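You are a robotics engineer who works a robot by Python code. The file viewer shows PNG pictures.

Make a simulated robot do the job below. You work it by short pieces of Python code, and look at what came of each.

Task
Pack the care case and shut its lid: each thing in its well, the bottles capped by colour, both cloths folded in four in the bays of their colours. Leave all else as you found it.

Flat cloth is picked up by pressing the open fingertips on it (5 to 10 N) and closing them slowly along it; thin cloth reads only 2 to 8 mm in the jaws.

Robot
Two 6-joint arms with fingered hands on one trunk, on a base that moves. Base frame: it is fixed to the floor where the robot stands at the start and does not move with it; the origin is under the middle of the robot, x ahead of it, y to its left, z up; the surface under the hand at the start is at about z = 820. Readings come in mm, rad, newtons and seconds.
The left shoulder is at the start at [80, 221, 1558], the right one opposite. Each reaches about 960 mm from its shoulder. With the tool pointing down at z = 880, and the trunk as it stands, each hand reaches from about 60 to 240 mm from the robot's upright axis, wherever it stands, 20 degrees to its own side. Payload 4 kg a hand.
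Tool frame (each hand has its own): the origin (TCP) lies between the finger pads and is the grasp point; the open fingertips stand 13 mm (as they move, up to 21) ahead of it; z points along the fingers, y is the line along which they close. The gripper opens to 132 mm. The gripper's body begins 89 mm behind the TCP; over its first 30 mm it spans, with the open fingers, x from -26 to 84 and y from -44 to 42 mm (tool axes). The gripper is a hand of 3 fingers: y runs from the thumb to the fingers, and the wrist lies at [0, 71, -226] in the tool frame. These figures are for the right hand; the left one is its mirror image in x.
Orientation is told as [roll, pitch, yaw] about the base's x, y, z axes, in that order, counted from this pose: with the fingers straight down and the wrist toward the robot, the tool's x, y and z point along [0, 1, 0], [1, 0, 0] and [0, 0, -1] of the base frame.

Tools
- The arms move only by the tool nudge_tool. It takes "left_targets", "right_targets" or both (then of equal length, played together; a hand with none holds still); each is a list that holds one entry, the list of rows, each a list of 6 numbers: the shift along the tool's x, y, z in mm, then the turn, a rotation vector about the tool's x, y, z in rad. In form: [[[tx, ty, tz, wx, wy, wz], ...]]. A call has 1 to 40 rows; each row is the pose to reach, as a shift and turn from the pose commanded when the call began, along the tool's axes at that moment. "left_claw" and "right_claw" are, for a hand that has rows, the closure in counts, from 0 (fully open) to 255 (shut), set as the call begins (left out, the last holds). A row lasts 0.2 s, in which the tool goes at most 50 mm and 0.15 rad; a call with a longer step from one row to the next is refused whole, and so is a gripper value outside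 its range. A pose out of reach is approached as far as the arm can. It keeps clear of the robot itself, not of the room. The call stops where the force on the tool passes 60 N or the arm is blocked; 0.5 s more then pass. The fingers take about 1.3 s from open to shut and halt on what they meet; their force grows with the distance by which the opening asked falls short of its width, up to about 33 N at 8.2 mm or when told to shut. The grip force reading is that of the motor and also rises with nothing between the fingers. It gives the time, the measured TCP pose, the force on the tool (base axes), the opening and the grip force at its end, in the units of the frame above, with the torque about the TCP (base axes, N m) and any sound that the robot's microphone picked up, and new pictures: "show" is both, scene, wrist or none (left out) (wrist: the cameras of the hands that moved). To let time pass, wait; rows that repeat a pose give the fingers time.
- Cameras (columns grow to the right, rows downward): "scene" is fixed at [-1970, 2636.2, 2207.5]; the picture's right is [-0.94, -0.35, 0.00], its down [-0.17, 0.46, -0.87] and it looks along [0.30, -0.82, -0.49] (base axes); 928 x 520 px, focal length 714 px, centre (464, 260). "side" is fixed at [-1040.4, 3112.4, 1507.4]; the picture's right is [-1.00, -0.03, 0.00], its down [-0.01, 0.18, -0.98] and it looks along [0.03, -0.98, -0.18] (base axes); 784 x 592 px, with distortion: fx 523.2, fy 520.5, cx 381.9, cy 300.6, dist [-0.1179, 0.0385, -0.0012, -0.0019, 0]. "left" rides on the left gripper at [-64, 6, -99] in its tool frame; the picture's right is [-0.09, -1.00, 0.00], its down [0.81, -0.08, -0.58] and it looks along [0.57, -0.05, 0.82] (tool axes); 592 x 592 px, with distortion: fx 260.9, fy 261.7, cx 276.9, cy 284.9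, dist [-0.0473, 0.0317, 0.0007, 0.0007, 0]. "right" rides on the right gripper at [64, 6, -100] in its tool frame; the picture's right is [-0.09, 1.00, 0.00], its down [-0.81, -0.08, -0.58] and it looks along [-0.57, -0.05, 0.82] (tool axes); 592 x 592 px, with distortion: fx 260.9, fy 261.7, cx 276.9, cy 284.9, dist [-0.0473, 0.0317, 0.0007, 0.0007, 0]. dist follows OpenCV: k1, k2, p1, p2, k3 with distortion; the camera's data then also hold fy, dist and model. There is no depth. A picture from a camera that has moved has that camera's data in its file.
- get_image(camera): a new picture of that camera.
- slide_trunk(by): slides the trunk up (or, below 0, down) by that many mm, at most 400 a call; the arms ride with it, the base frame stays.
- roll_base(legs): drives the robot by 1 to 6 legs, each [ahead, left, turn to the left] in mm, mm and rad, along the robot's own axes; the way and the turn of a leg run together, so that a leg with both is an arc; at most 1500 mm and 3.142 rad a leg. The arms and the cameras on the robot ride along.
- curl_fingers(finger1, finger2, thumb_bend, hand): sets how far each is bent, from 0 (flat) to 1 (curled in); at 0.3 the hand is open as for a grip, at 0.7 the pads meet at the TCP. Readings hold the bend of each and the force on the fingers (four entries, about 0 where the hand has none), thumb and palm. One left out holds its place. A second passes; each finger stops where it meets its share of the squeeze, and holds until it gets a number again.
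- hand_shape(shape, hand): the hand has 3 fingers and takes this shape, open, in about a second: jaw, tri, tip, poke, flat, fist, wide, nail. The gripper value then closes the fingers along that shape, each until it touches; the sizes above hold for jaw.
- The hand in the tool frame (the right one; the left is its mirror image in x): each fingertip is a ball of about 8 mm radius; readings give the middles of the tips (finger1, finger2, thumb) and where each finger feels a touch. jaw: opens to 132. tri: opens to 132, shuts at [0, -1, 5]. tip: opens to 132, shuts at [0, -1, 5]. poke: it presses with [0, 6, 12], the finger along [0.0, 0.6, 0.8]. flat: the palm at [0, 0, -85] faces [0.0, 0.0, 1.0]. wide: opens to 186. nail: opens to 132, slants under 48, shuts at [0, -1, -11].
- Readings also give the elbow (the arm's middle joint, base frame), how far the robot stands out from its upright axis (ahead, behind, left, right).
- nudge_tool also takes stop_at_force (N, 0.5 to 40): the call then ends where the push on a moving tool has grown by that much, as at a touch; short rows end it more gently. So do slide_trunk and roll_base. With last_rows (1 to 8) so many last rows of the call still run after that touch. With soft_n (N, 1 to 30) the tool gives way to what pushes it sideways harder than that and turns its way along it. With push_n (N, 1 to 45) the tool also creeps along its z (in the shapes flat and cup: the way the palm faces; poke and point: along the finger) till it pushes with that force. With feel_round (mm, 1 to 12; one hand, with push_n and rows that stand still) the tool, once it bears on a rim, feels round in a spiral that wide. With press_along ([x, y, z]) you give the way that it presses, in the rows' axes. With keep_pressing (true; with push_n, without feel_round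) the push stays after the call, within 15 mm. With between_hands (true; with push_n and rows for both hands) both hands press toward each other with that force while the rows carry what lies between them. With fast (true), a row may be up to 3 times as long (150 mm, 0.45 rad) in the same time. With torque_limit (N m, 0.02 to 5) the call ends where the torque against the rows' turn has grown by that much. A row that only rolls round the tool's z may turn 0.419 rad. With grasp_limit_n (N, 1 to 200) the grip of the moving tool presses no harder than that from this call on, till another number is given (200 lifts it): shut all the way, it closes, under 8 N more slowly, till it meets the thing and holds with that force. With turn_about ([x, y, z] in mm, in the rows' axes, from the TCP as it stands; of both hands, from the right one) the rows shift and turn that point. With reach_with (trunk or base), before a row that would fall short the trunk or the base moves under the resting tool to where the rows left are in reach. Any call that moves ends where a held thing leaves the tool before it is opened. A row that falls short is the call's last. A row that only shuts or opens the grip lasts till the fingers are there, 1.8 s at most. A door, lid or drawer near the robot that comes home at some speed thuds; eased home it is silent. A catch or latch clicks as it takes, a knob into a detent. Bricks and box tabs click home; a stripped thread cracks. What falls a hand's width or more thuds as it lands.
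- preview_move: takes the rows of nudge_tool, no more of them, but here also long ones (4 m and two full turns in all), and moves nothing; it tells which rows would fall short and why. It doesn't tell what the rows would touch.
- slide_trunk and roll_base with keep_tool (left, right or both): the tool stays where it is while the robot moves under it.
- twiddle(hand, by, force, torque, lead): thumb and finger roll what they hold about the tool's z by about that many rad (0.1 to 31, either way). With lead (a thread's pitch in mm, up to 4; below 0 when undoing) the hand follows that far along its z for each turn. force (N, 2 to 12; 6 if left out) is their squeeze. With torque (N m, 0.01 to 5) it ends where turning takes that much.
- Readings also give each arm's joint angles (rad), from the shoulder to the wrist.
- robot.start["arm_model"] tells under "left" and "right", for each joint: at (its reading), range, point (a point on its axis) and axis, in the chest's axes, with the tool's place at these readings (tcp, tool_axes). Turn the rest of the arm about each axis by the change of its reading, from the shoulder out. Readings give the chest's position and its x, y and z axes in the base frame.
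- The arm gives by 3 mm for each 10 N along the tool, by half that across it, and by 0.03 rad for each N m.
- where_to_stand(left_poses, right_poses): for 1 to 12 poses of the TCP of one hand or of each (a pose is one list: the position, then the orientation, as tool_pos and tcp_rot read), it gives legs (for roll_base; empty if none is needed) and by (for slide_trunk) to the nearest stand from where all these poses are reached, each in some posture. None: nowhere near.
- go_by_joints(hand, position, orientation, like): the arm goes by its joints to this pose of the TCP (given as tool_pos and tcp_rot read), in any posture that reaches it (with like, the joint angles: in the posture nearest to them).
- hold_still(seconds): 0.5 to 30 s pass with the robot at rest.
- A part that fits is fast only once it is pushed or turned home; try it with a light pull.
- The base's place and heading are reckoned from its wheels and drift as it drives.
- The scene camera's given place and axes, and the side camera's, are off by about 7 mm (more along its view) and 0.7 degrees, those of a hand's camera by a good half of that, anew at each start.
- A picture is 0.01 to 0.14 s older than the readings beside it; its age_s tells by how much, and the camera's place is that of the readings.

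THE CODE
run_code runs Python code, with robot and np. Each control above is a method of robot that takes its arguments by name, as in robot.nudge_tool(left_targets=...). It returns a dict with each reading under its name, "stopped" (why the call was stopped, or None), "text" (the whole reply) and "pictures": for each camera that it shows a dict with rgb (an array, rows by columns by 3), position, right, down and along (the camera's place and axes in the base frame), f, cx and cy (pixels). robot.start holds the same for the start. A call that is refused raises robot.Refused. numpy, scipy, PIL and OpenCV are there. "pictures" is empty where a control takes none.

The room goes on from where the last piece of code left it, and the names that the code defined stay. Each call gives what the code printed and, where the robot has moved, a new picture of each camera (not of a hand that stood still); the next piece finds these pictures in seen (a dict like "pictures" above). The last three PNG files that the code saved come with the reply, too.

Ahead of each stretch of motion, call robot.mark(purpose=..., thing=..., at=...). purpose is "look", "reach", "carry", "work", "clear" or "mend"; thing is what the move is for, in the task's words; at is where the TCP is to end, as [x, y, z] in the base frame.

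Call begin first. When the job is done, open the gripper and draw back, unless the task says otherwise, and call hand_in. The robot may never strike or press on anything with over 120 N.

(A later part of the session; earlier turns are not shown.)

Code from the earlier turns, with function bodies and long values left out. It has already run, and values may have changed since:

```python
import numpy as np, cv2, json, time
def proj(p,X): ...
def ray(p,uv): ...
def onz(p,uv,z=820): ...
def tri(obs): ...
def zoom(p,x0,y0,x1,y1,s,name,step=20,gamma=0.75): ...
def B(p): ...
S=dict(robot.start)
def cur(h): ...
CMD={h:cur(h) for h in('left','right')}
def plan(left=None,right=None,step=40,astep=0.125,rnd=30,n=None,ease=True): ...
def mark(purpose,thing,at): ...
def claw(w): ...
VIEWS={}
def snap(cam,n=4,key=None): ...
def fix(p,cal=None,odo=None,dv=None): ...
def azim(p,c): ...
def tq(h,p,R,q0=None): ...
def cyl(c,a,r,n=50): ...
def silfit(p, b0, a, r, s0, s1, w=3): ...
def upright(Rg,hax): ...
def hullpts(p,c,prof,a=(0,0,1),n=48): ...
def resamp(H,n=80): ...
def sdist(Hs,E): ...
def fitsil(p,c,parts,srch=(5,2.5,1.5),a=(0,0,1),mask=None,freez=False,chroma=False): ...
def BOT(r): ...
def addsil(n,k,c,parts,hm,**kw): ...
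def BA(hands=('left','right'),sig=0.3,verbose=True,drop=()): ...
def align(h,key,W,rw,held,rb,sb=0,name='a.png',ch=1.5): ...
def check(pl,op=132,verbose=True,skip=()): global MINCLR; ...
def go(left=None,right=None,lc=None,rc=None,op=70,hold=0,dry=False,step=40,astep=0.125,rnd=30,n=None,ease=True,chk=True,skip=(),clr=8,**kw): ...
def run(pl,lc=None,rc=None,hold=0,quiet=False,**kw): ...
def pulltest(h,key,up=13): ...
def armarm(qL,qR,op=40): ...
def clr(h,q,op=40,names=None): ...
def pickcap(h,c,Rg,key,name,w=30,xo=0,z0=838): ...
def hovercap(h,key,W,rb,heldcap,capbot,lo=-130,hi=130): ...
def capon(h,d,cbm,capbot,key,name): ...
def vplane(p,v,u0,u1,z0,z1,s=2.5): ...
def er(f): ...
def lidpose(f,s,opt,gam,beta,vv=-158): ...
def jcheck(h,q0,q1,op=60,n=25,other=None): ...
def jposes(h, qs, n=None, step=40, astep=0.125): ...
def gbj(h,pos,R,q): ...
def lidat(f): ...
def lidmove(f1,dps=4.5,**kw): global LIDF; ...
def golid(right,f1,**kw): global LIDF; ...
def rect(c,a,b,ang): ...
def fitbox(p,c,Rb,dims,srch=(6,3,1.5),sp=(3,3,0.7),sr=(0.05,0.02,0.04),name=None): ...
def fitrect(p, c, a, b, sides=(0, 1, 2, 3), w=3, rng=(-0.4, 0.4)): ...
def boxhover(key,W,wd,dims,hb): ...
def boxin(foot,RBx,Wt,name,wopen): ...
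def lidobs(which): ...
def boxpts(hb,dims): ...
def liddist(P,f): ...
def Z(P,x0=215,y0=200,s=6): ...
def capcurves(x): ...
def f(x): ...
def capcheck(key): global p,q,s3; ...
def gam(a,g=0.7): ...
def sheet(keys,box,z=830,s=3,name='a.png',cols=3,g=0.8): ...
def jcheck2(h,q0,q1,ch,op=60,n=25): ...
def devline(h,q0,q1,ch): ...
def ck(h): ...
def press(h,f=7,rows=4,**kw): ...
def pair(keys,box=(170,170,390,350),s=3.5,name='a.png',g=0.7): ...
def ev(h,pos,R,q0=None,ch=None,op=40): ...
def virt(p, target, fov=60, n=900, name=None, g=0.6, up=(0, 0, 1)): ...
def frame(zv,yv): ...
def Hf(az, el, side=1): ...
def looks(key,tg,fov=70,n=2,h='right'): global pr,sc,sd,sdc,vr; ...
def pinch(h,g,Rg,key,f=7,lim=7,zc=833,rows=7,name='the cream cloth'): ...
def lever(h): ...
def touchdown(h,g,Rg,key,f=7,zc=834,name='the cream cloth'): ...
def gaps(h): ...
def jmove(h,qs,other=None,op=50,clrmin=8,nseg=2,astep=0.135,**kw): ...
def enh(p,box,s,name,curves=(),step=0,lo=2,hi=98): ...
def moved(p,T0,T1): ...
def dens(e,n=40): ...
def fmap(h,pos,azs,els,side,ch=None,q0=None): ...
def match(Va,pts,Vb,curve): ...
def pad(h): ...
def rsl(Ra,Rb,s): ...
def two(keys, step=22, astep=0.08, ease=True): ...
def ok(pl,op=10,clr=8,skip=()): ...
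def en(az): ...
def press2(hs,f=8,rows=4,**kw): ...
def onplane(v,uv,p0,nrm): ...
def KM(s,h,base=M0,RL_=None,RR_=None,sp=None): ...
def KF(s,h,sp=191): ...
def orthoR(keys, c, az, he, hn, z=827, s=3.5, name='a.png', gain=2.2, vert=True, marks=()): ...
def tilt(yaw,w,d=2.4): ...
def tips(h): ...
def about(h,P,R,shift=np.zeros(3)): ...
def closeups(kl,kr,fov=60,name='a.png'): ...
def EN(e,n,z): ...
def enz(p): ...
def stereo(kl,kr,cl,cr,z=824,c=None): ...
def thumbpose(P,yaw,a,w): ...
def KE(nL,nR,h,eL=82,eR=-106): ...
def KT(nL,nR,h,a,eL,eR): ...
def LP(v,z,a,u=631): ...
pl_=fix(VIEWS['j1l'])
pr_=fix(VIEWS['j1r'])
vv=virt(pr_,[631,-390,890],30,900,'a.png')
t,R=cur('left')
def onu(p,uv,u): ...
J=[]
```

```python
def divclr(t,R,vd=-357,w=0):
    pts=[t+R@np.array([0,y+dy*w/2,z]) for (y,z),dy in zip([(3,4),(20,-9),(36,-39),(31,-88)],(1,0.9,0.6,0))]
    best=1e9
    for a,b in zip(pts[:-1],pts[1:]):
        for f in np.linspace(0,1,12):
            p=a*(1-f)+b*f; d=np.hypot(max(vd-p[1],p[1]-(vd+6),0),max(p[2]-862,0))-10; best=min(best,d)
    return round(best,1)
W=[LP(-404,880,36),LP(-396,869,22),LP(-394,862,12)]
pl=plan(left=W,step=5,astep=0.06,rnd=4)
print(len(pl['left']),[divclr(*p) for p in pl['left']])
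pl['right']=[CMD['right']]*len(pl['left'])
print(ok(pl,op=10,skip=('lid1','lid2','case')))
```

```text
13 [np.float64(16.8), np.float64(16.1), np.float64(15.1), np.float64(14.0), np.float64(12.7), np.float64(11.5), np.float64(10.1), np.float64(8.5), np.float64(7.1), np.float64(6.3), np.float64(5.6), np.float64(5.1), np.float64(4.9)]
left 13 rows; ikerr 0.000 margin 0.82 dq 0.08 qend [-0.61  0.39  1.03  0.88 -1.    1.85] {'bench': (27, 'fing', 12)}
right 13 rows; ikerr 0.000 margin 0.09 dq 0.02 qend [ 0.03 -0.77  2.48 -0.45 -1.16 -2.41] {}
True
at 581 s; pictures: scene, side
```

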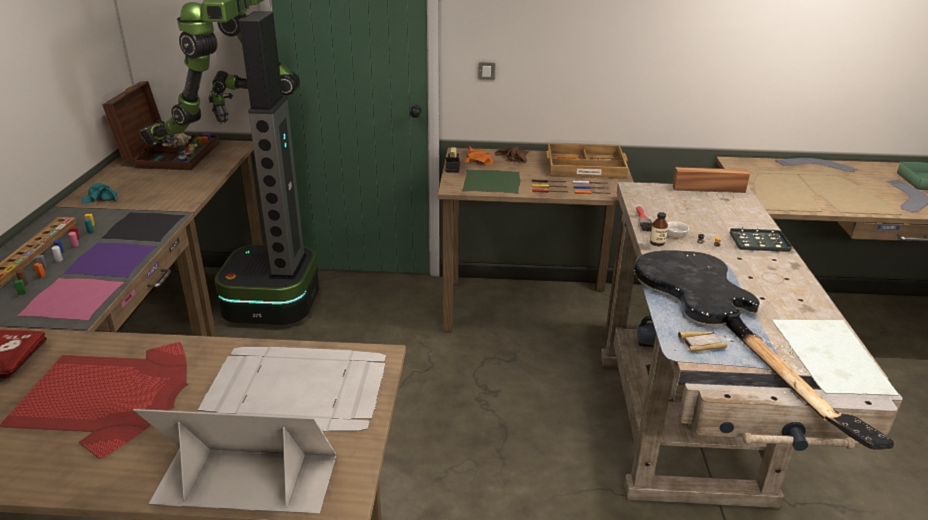

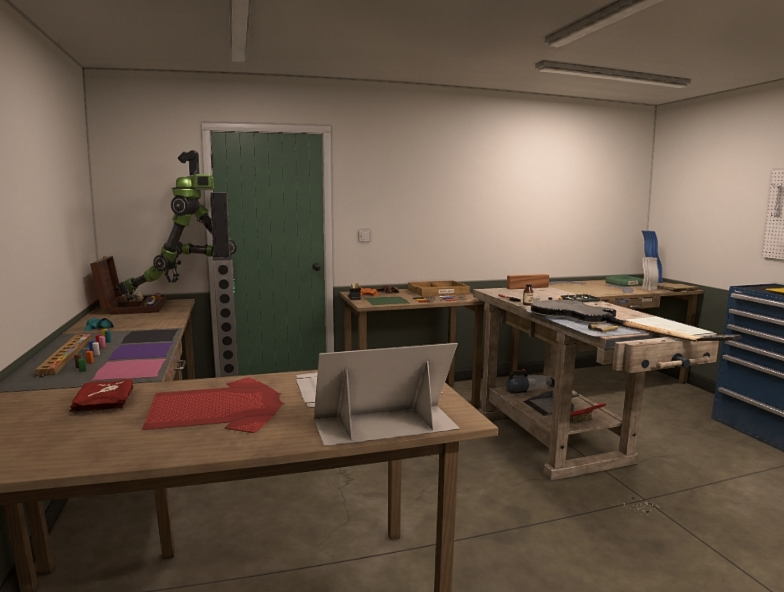

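```python
mark('carry','cream flannel cloth',W[-1][0])
r=run(pl,rc=0,stop_at_force=5)
print(gaps('left'),S['left_finger forces'])
snap('left',3,'j2l'); snap('right',3,'j2r')
pl_=fix(VIEWS['j2l']); pr_=fix(VIEWS['j2r'])
virt(pl_,[631,-440,840],100,900,'a.png'); virt(pr_,[631,-450,850],40,900,'b.png')
```

```text
left pos [ 630.8 -396.8  859.1] rpy [-0.1 11.8 90.2] F [ 0.1  0.4 -0.1] M [-0.02 -0.   -0.01] w 0.1 gf 6.5 dcmd [-0.2 -2.8 -2.9]
right pos [ 375.2 -476.   975.2] rpy [ -0.1   0.1 140.1] F [0.1 0.9 0.3] M [ 0.01  0.02 -0.01] w 130.9 gf 0.0 dcmd [ 0.3  0.2 -0.3]
[15.5 14.5] [0.1, 0.1, 0.0, 0.0, 0.0, 0.0]
at 585 s; pictures: scene, right, left, side, a.png, b.png
```

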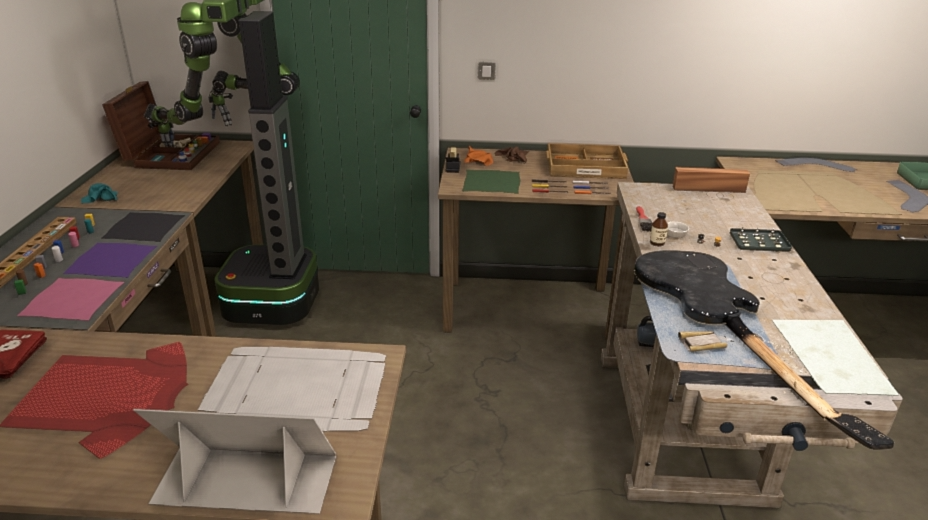

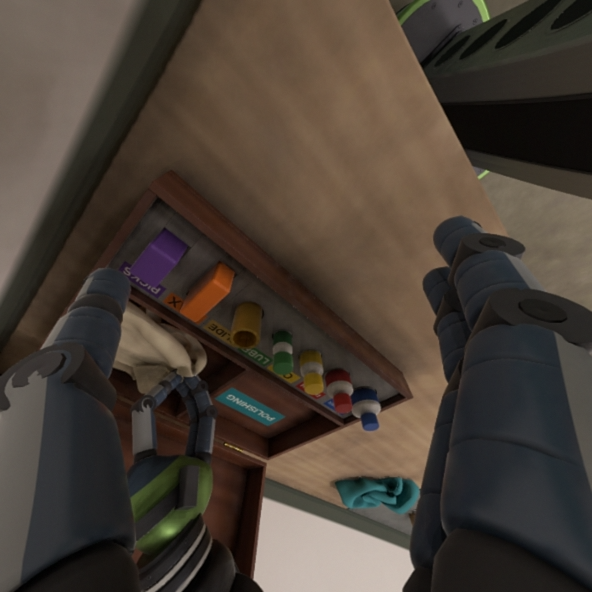

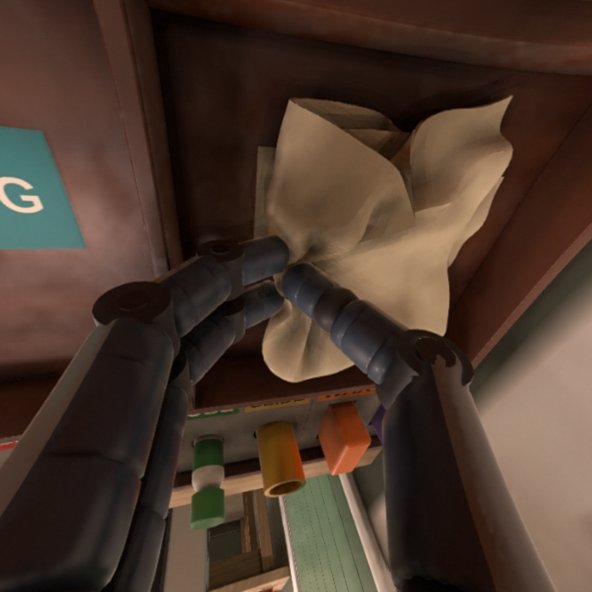

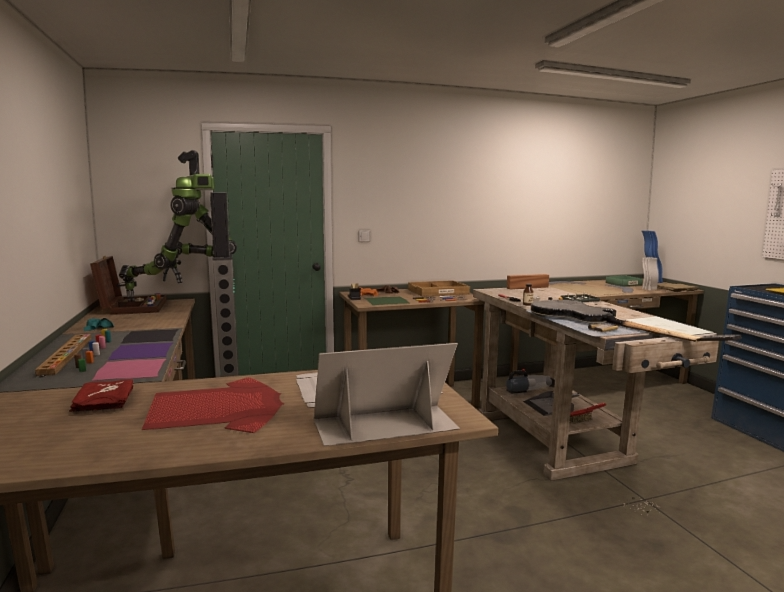

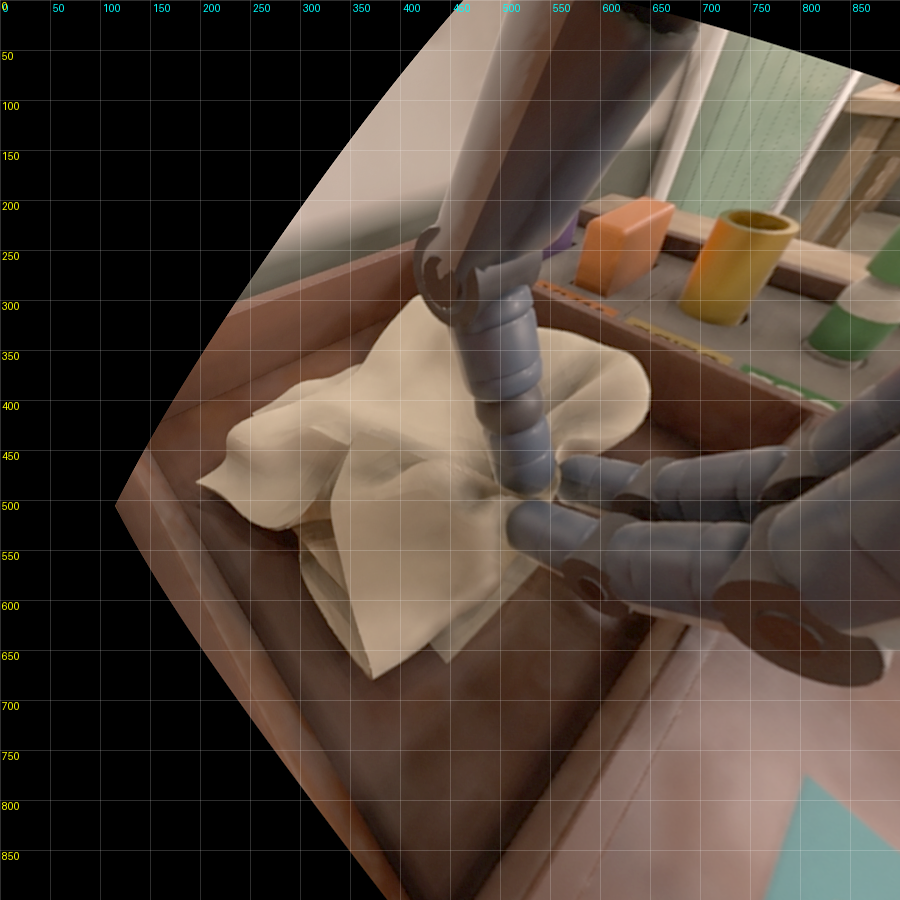

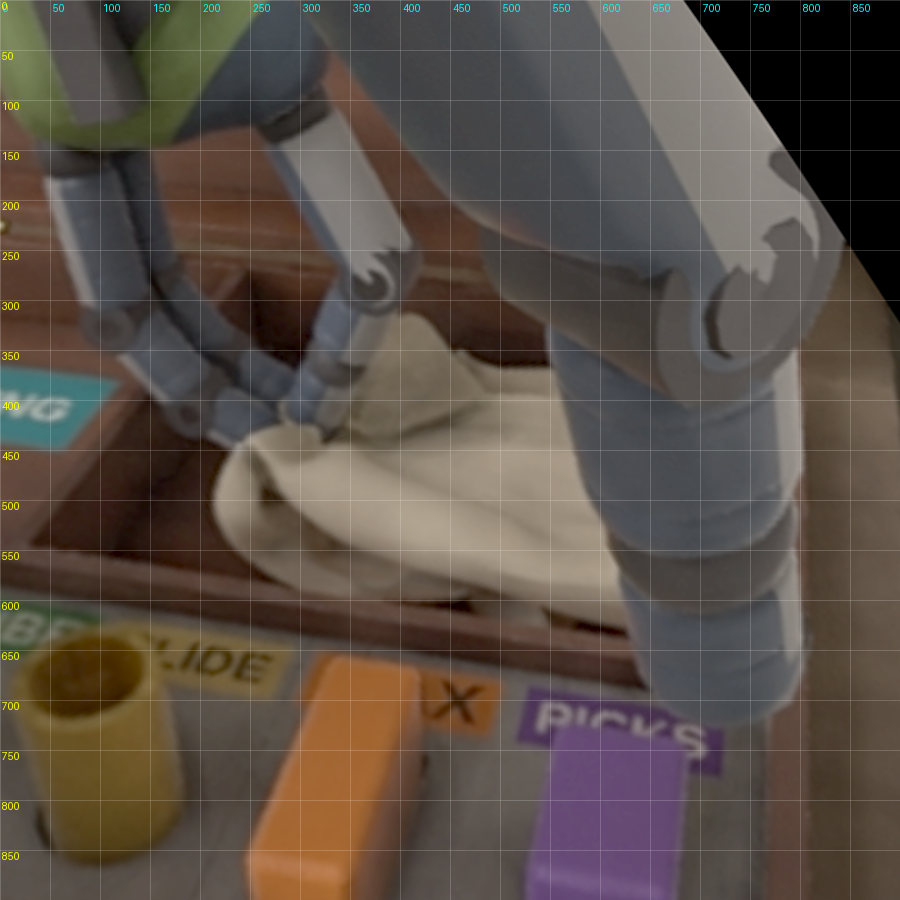

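```python
vb=virt(pr_,[631,-450,850],40,900)
zoom(VIEWS['j2l'],240,70,540,390,3,'a.png',step=20,gamma=0.55)
for z in (850,860,870,880,890):
    P=onz(vb,(410,315),z); print(z,P.round(),proj(pl_,P).round())
for nm,px in [('bend',(290,99)),('crest',(398,175)),('crest2',(412,215)),('tcorner',(512,97)),('e2',(505,178)),('e3',(450,265)),('e4',(445,330)),('in',(408,132))]:
    print(nm,[onz(pl_,px,z).round() for z in(830,845,860,875)])
```

```text
850 [ 711. -417.  850.] [[360.  37.]]
860 [ 693. -422.  860.] [[373. 115.]]
870 [ 675. -427.  870.] [[385. 185.]]
880 [ 658. -431.  880.] [[396. 251.]]
890 [ 640. -436.  890.] [[406. 312.]]
bend [array([ 695., -403.,  830.]), array([ 694., -400.,  845.]), array([ 694., -396.,  860.]), array([ 694., -392.,  875.])]
crest [array([ 670., -459.,  830.]), array([ 673., -448.,  845.]), array([ 676., -437.,  860.]), array([ 680., -426.,  875.])]
crest2 [array([ 651., -476.,  830.]), array([ 657., -463.,  845.]), array([ 662., -449.,  860.]), array([ 668., -436.,  875.])]
tcorner [array([ 704., -501.,  830.]), array([ 702., -485.,  845.]), array([ 701., -468.,  860.]), array([ 700., -451.,  875.])]
e2 [array([ 672., -523.,  830.]), array([ 675., -504.,  845.]), array([ 678., -484.,  860.]), array([ 681., -465.,  875.])]
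e3 [array([ 619., -519.,  830.]), array([ 629., -500.,  845.]), array([ 639., -481.,  860.]), array([ 648., -462.,  875.])]
e4 [array([ 557., -550.,  830.]), array([ 575., -527.,  845.]), array([ 593., -504.,  860.]), array([ 611., -481.,  875.])]
in [array([ 688., -457.,  830.]), array([ 689., -446.,  845.]), array([ 689., -436.,  860.]), array([ 690., -425.,  875.])]
at 585 s; pictures: a.png
```

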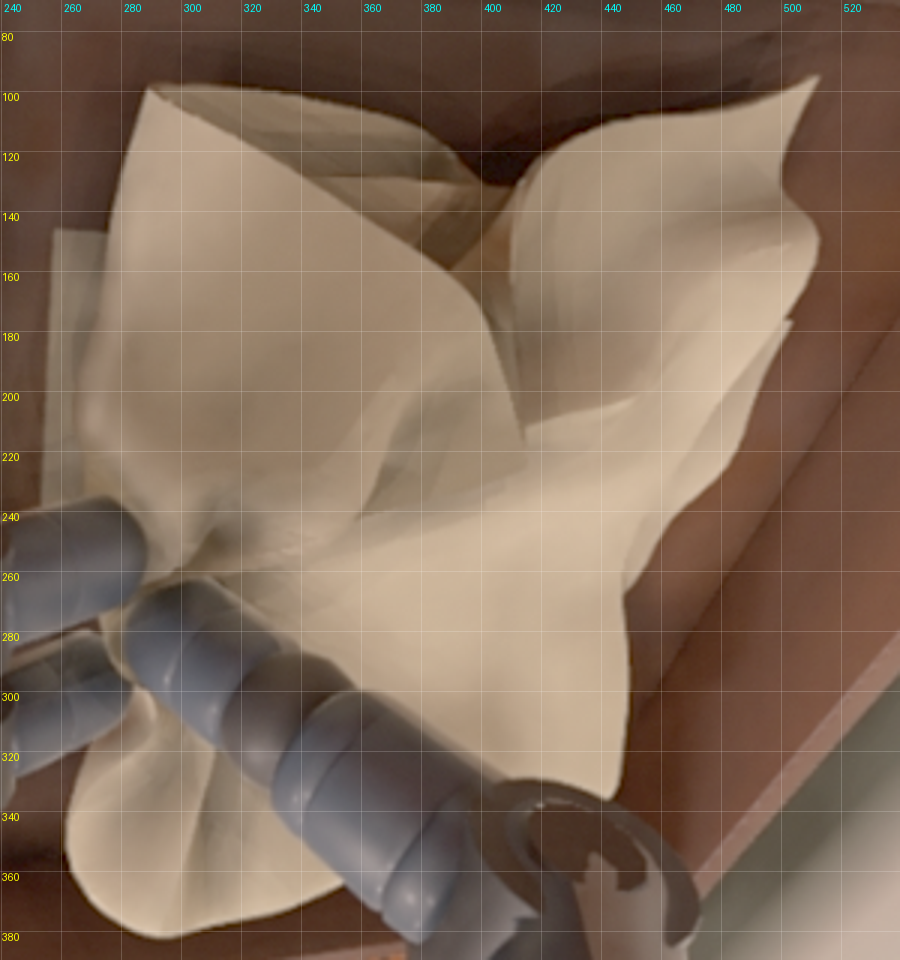

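```python
mark('clear','cream flannel cloth',[631,-385,930])
W=[LP(-398,866,12),LP(-398,867,12),LP(-393,871,11),LP(-385,879,8),LP(-379,893,4),LP(-377,915,0),LP(-377,930,-2)]
print([divclr(*p,w=24) for p in W])
r=run({'left':W},lc=claw(24))
snap('left',3,'j3l'); snap('right',3,'j3r')
pl_=fix(VIEWS['j3l']); pr_=fix(VIEWS['j3r'])
virt(pl_,[631,-440,835],80,900,'a.png'); vb=virt(pr_,[631,-450,850],40,900,'b.png')
```

```text
[np.float64(1.0), np.float64(1.7), np.float64(2.4), np.float64(6.5), np.float64(17.0), np.float64(39.3), np.float64(54.7)]
left pos [ 628.2 -376.7  927.6] rpy [-0.2 -1.7 90. ] F [ 0.  -0.2  0.1] M [0. 0. 0.] w 23.5 gf 0.0 dcmd [-2.8  0.3 -2.4]
at 587 s; pictures: scene, left, side, a.png, b.png
```

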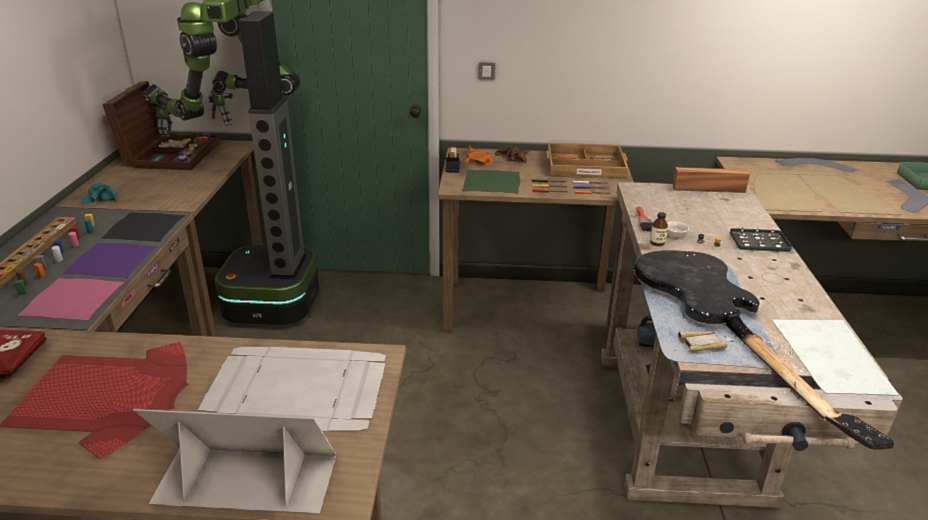

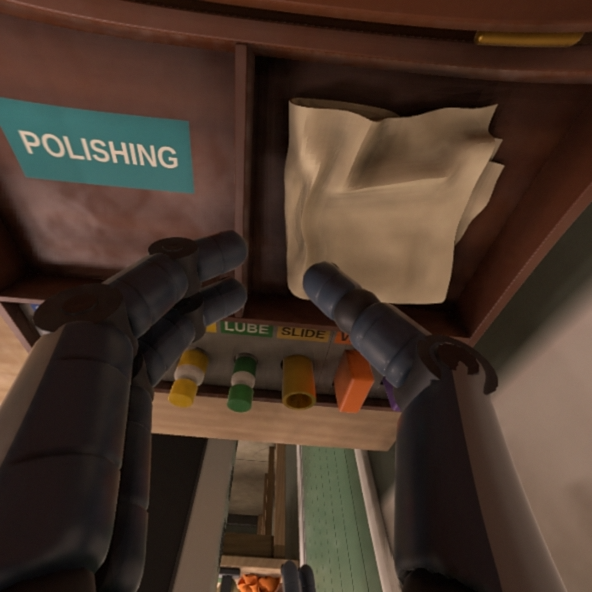

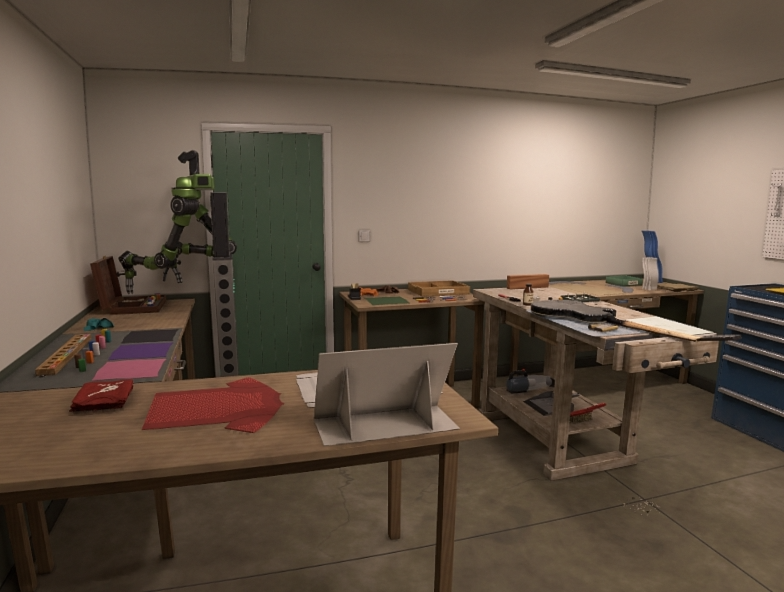

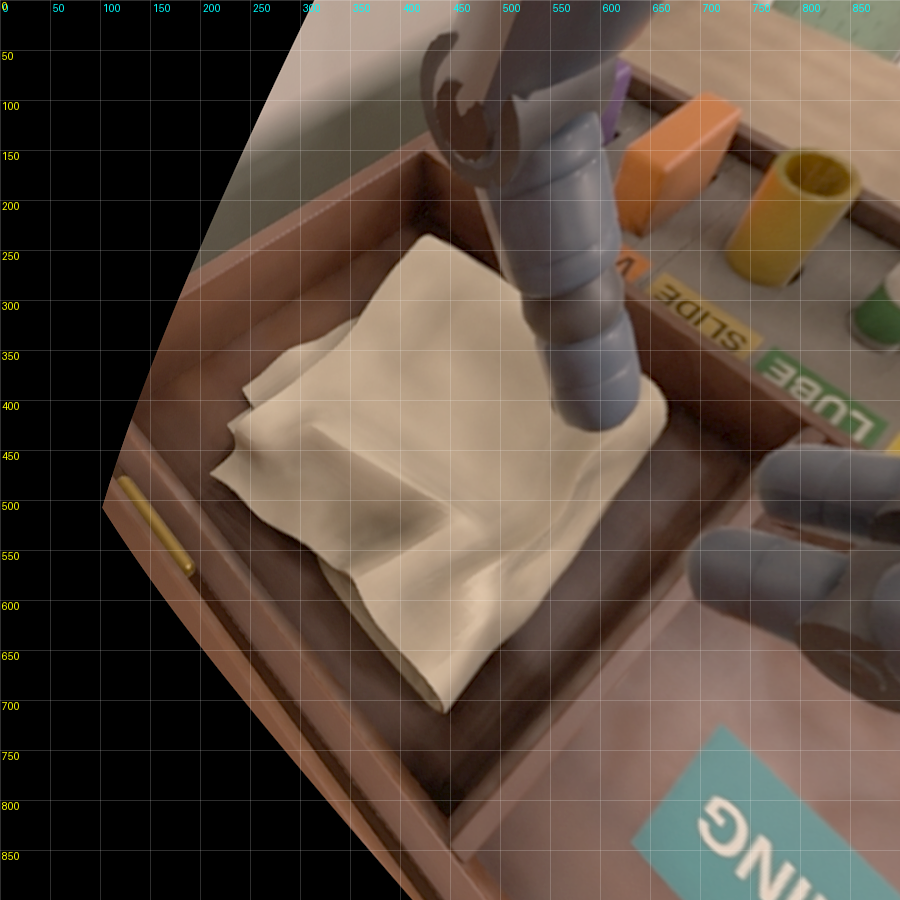

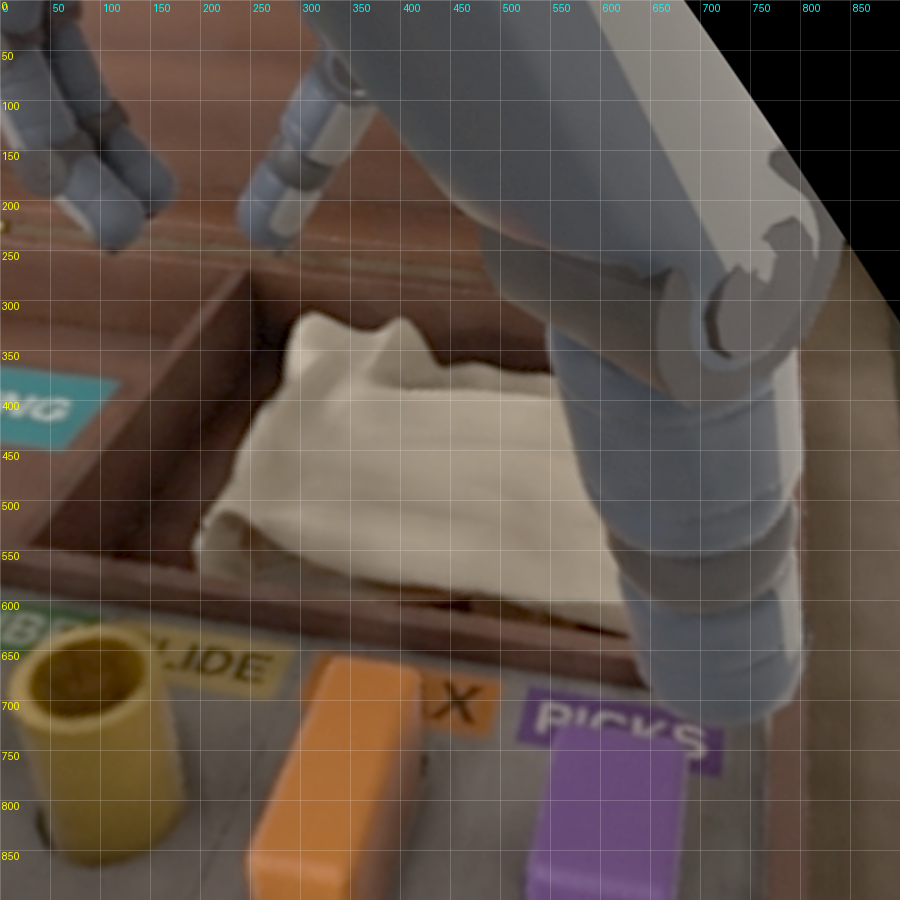

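```python
sheet(['j3l'],(530,730,-570,-340),z=840,s=4,name='a.png',cols=1)
zoom(VIEWS['j3l'],260,70,540,330,3.4,'b.png',step=20,gamma=0.55)
for nm,px in [('crest',(310,313)),('bump',(398,318)),('near',(225,503))]:
    print(nm,[(onz(vb,px,z).round(),proj(pl_,onz(vb,px,z)).round()[0]) for z in(840,850,860,870)])
```

```text
crest [(array([ 721., -375.,  840.]), array([291.,  29.])), (array([ 704., -382.,  850.]), array([300.,  74.])), (array([ 687., -388.,  860.]), array([308., 117.])), (array([ 669., -394.,  870.]), array([316., 159.]))]
bump [(array([ 725., -409.,  840.]), array([360.,  26.])), (array([ 707., -413.,  850.]), array([365.,  72.])), (array([ 690., -418.,  860.]), array([369., 116.])), (array([ 672., -423.,  870.]), array([374., 158.]))]
near [(array([ 603., -387.,  840.]), array([288., 247.])), (array([ 591., -393.,  850.]), array([294., 268.])), (array([ 579., -399.,  860.]), array([300., 290.])), (array([ 567., -405.,  870.]), array([306., 312.]))]
at 587 s; pictures: a.png, b.png
```

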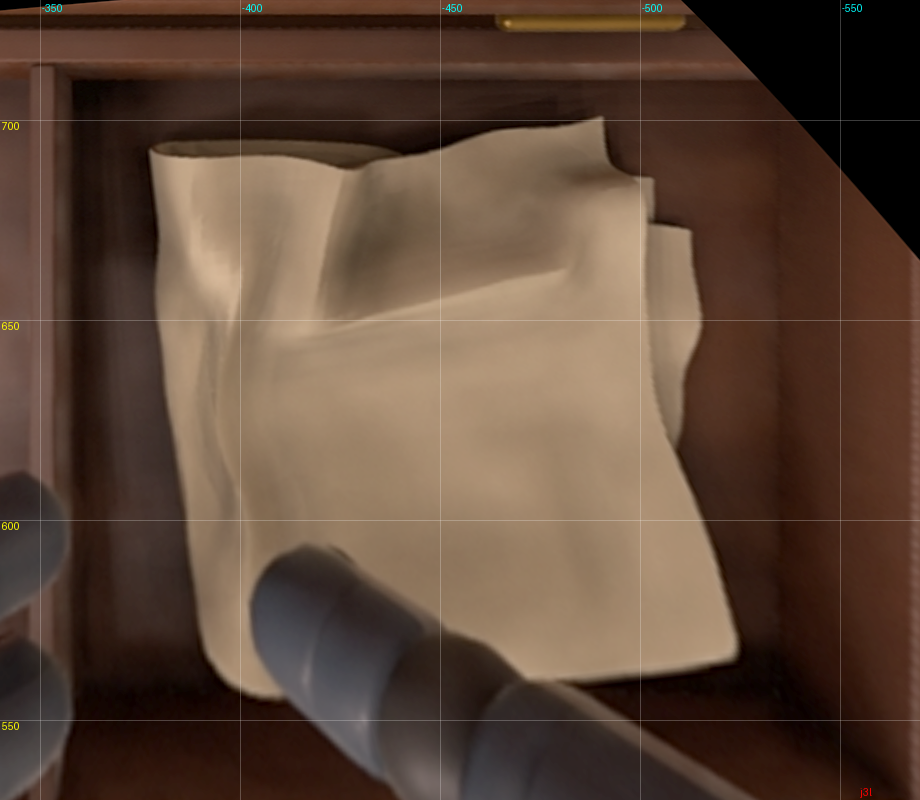

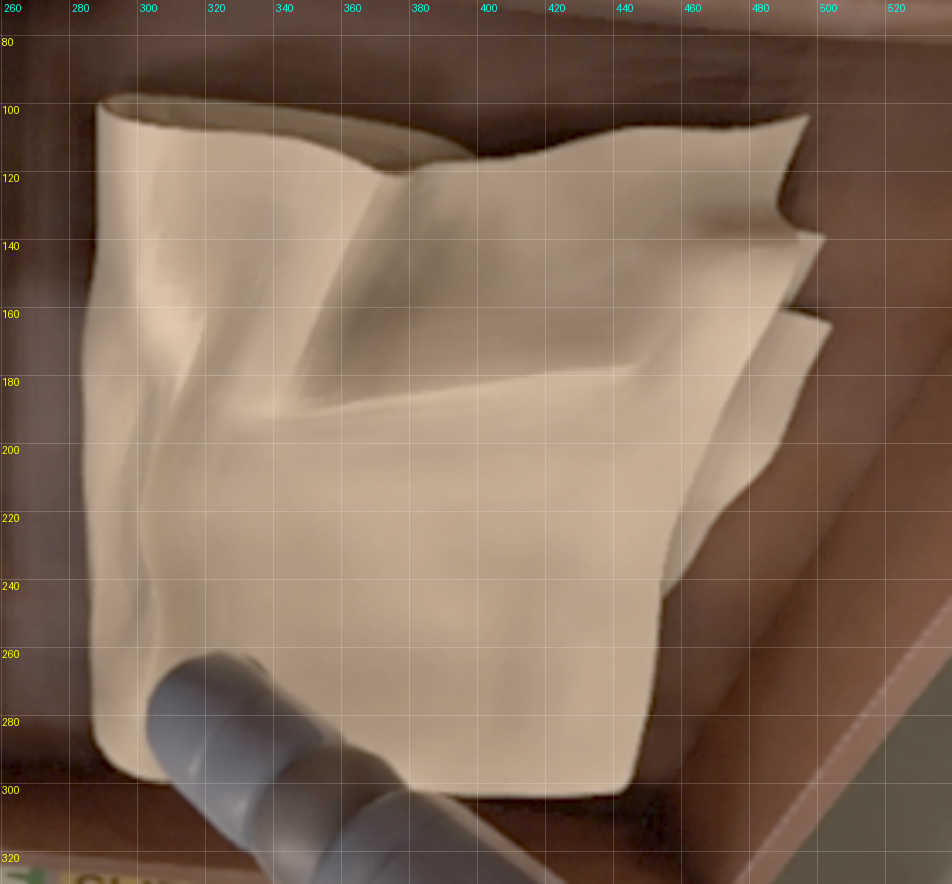

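```python
mark('work','cream flannel cloth',[673,-405,852])
W=[LP(-398,905,0,u=664),LP(-405,882,0,u=673)]
print([divclr(*LP(-405,z,0),w=14) for z in(860,850,845)])
r=go(left=W,lc=claw(14),op=14,step=20,rnd=12,skip=('lid1','lid2','case'))
r=run({'left':[LP(-405,z,0,u=673) for z in np.arange(877,840,-5.)]},stop_at_force=7)
print(S['left_touch'],S['left_finger forces'])
snap('right',3,'j4r'); vb=virt(fix(VIEWS['j4r']),[631,-450,850],40,900,'b.png')
```

```text
[np.float64(12.6), np.float64(8.4), np.float64(6.4)]
left 6 rows; ikerr 0.000 margin 0.75 dq 0.10 qend [-0.64  0.61  0.78  0.64 -1.03  1.98] {'lid3': (21, 'wrist', 5)}
left pos [ 673.5 -406.5  879.5] rpy [-0.1  0.1 90. ] F [0.6 0.1 0.4] M [ 0.02  0.   -0.02] w 15.0 gf 0.0 dcmd [ 0.5 -1.5 -2.5]
STOPPED: stopped in row 8 (left hand): the force on the tool changed by as much as was asked
left pos [ 673.1 -406.8  844.5] rpy [-0.1  0.1 89.9] F [-1.5 -0.2  1.2] M [0.   0.01 0.  ] w 14.9 gf 6.5 dcmd [0. 0. 0.]
[None, [19.5, 13.0, 0.9], None] [0.0, 0.1, 0.0, 0.1, 0.0, 0.1]
at 591 s; pictures: scene, left, side, b.png
```

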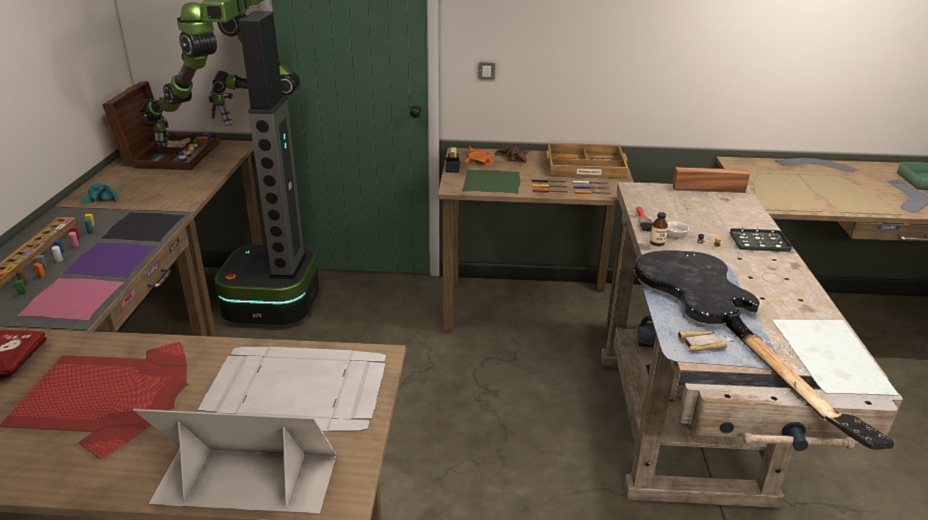

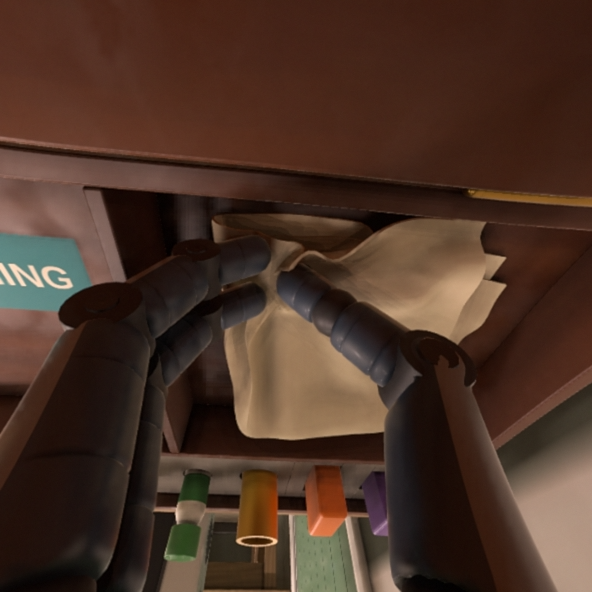

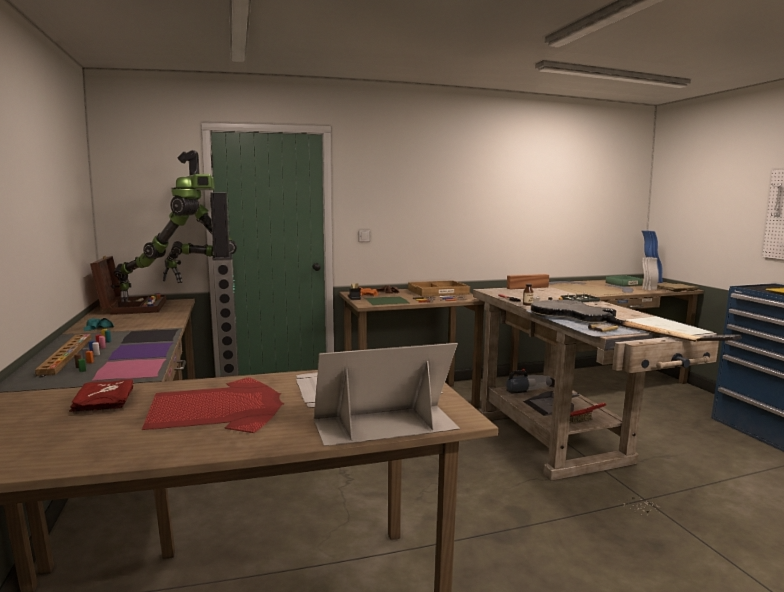

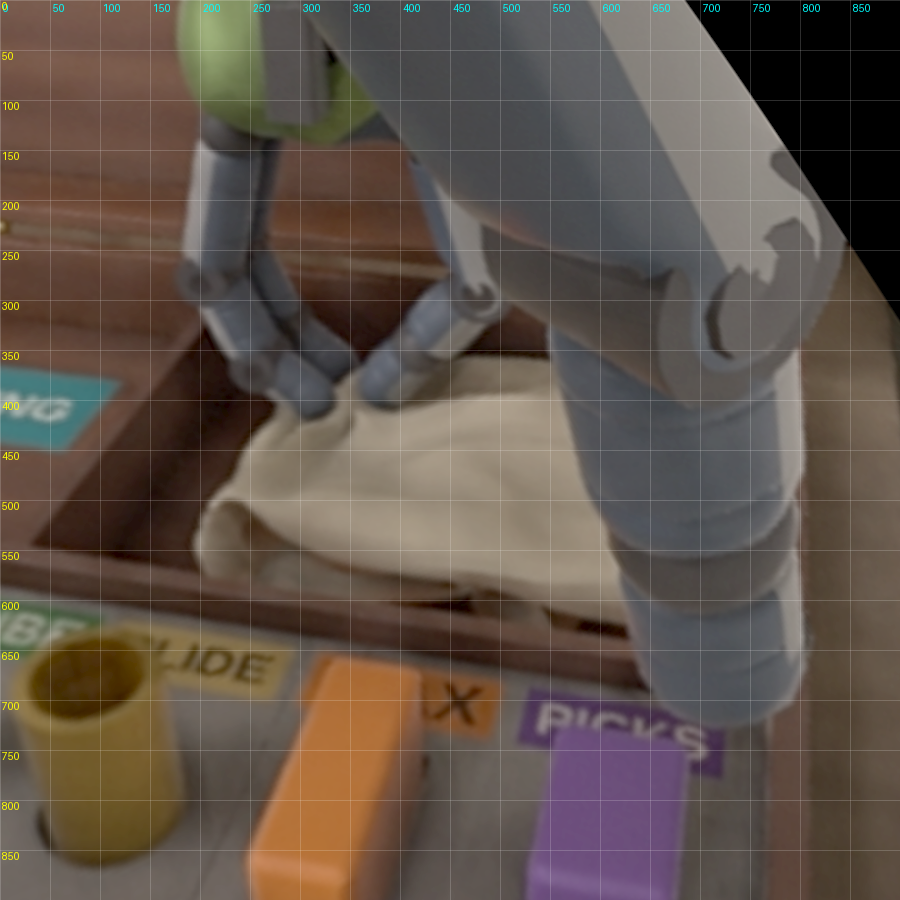

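```python
mark('clear','cream flannel cloth',[640,-400,905])
r=run({'left':[LP(-407,850,0,u=673),LP(-407,860,0,u=673),LP(-406,875,0,u=670),LP(-403,893,0,u=658),LP(-400,905,0,u=640)]},lc=claw(18))
snap('left',3,'j5l'); snap('right',3,'j5r')
pl_=fix(VIEWS['j5l']); pr_=fix(VIEWS['j5r'])
zoom(VIEWS['j5l'],200,60,560,400,2.6,'a.png',step=20,gamma=0.55); vb=virt(pr_,[631,-450,850],40,900,'b.png')
```

```text
left pos [ 638.3 -398.7  905.6] rpy [-0.2  0.1 89.9] F [ 0.6 -0.1  0.2] M [ 0.01 -0.01  0.01] w 16.9 gf 0.1 dcmd [-1.7  1.3  0.6]
at 593 s; pictures: scene, left, side, a.png, b.png
```

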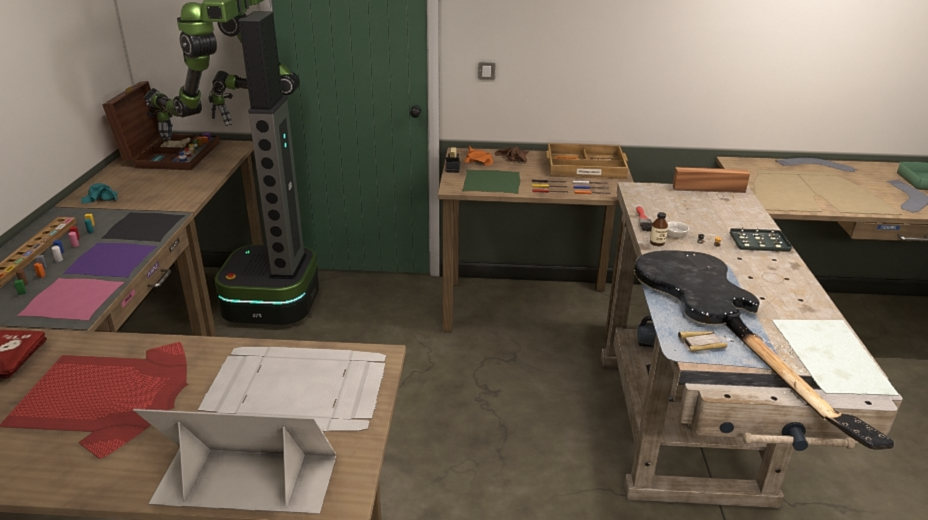

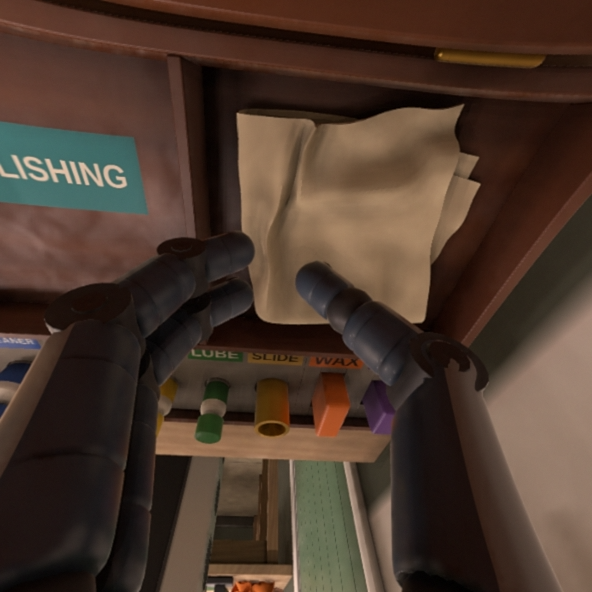

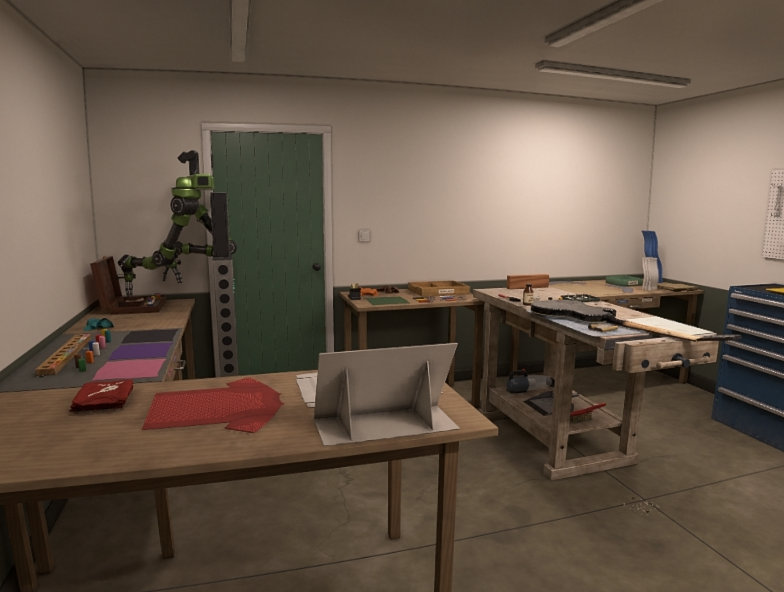

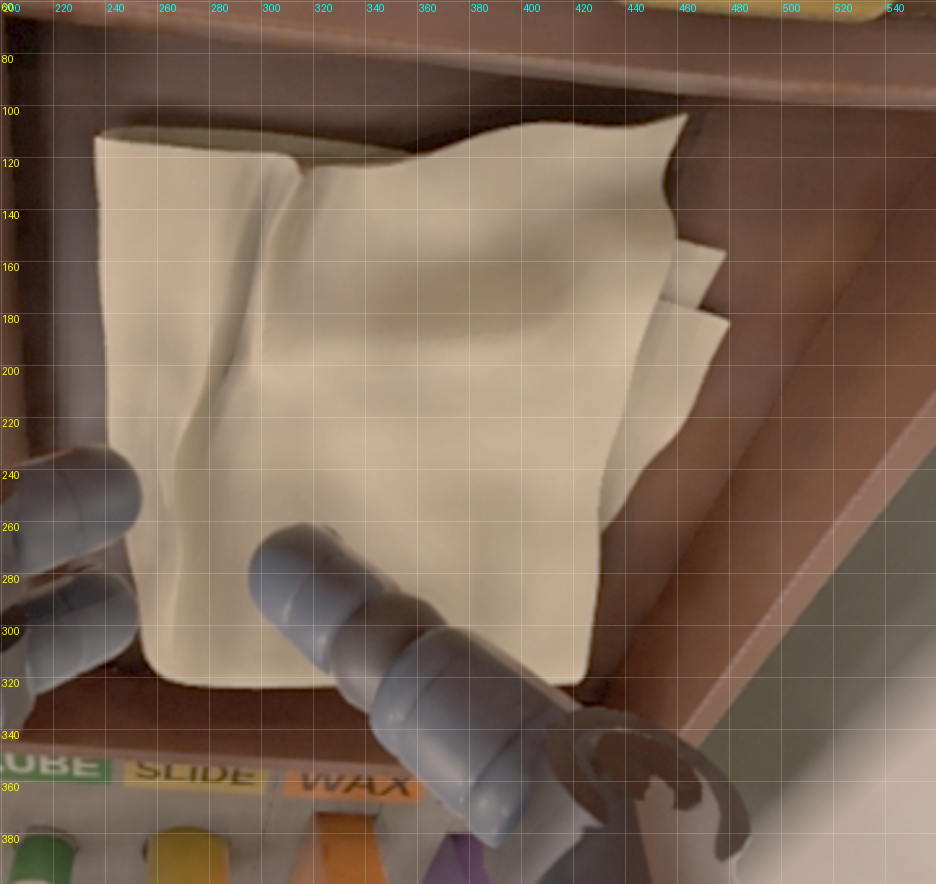

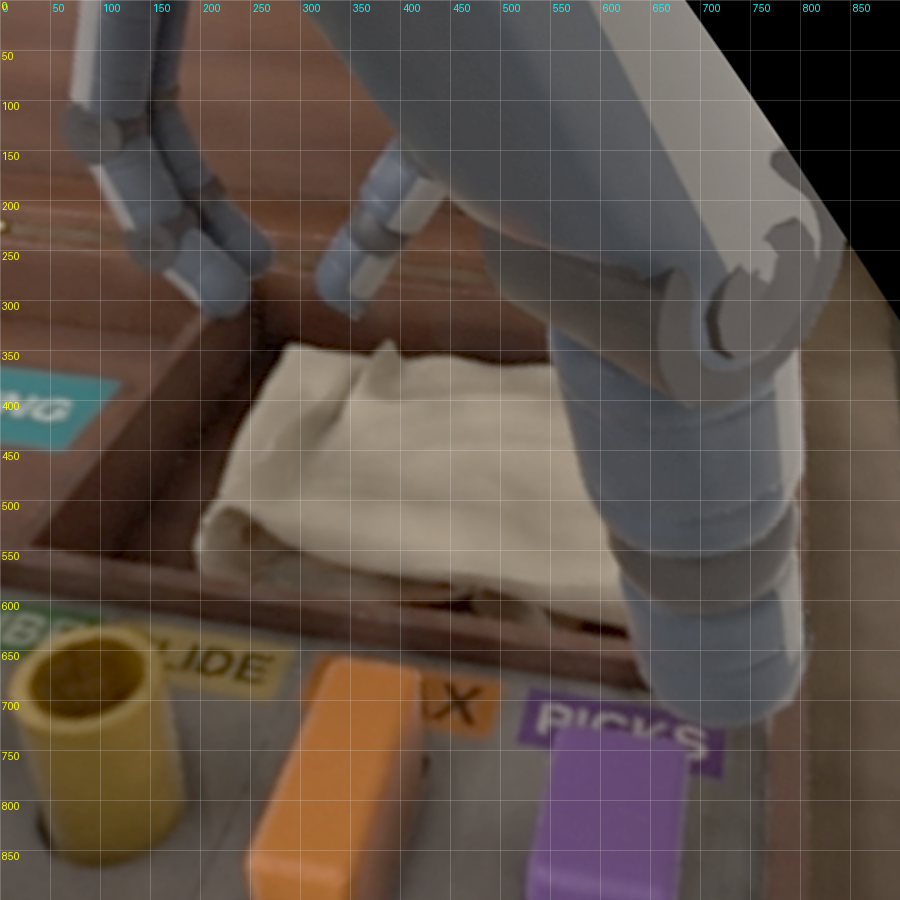

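```python
mark('work','cream flannel cloth',[592,-413,847])
W=[LP(-408,895,0,u=603),LP(-413,880,0,u=592)]
r=go(left=W,lc=claw(13),op=14,step=20,rnd=10,skip=('lid1','lid2','case'))
r=run({'left':[LP(-413,z,0,u=592) for z in np.arange(875,840,-5.)]},stop_at_force=7)
print(S['left_touch'],S['left_finger forces'])
mark('clear','cream flannel cloth',[600,-395,930])
r=run({'left':[LP(-414,852,0,u=592),LP(-414,863,0,u=592),LP(-412,880,0,u=592),LP(-405,903,0,u=595),LP(-395,925,0,u=600)]},lc=claw(20))
snap('left',3,'j6l'); snap('right',3,'j6r')
pl_=fix(VIEWS['j6l']); pr_=fix(VIEWS['j6r'])
sheet(['j6l'],(530,730,-570,-340),z=840,s=4,name='a.png',cols=1); vb=virt(pr_,[631,-450,850],40,900,'b.png')
```

```text
left 5 rows; ikerr 0.000 margin 0.83 dq 0.03 qend [-0.75  0.39  1.14  0.56 -1.08  2.17] {}
left pos [ 591.1 -412.3  880.4] rpy [-0.1  0.1 90. ] F [-0.1 -0.2 -0.3] M [ 0.04 -0.02  0.  ] w 12.7 gf 0.0 dcmd [-0.9  0.7  0.4]
left pos [ 593.5 -412.6  847.2] rpy [-0.1  0.1 90. ] F [0.5 1.1 2. ] M [0.02 0.03 0.  ] w 12.8 gf 0.1 dcmd [1.5 0.4 2.2]
[None, [19.5, 13.0, 0.9], None] [0.0, 0.0, 0.0, 0.0, 0.0, 0.1]
left pos [ 599.9 -392.7  926.2] rpy [-0.2  0.1 89.9] F [ 0.1 -0.3 -0.6] M [-0.03  0.01  0.01] w 20.4 gf 0.0 dcmd [-0.1  2.3  1.2]
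at 598 s; pictures: scene, left, side, a.png, b.png
```

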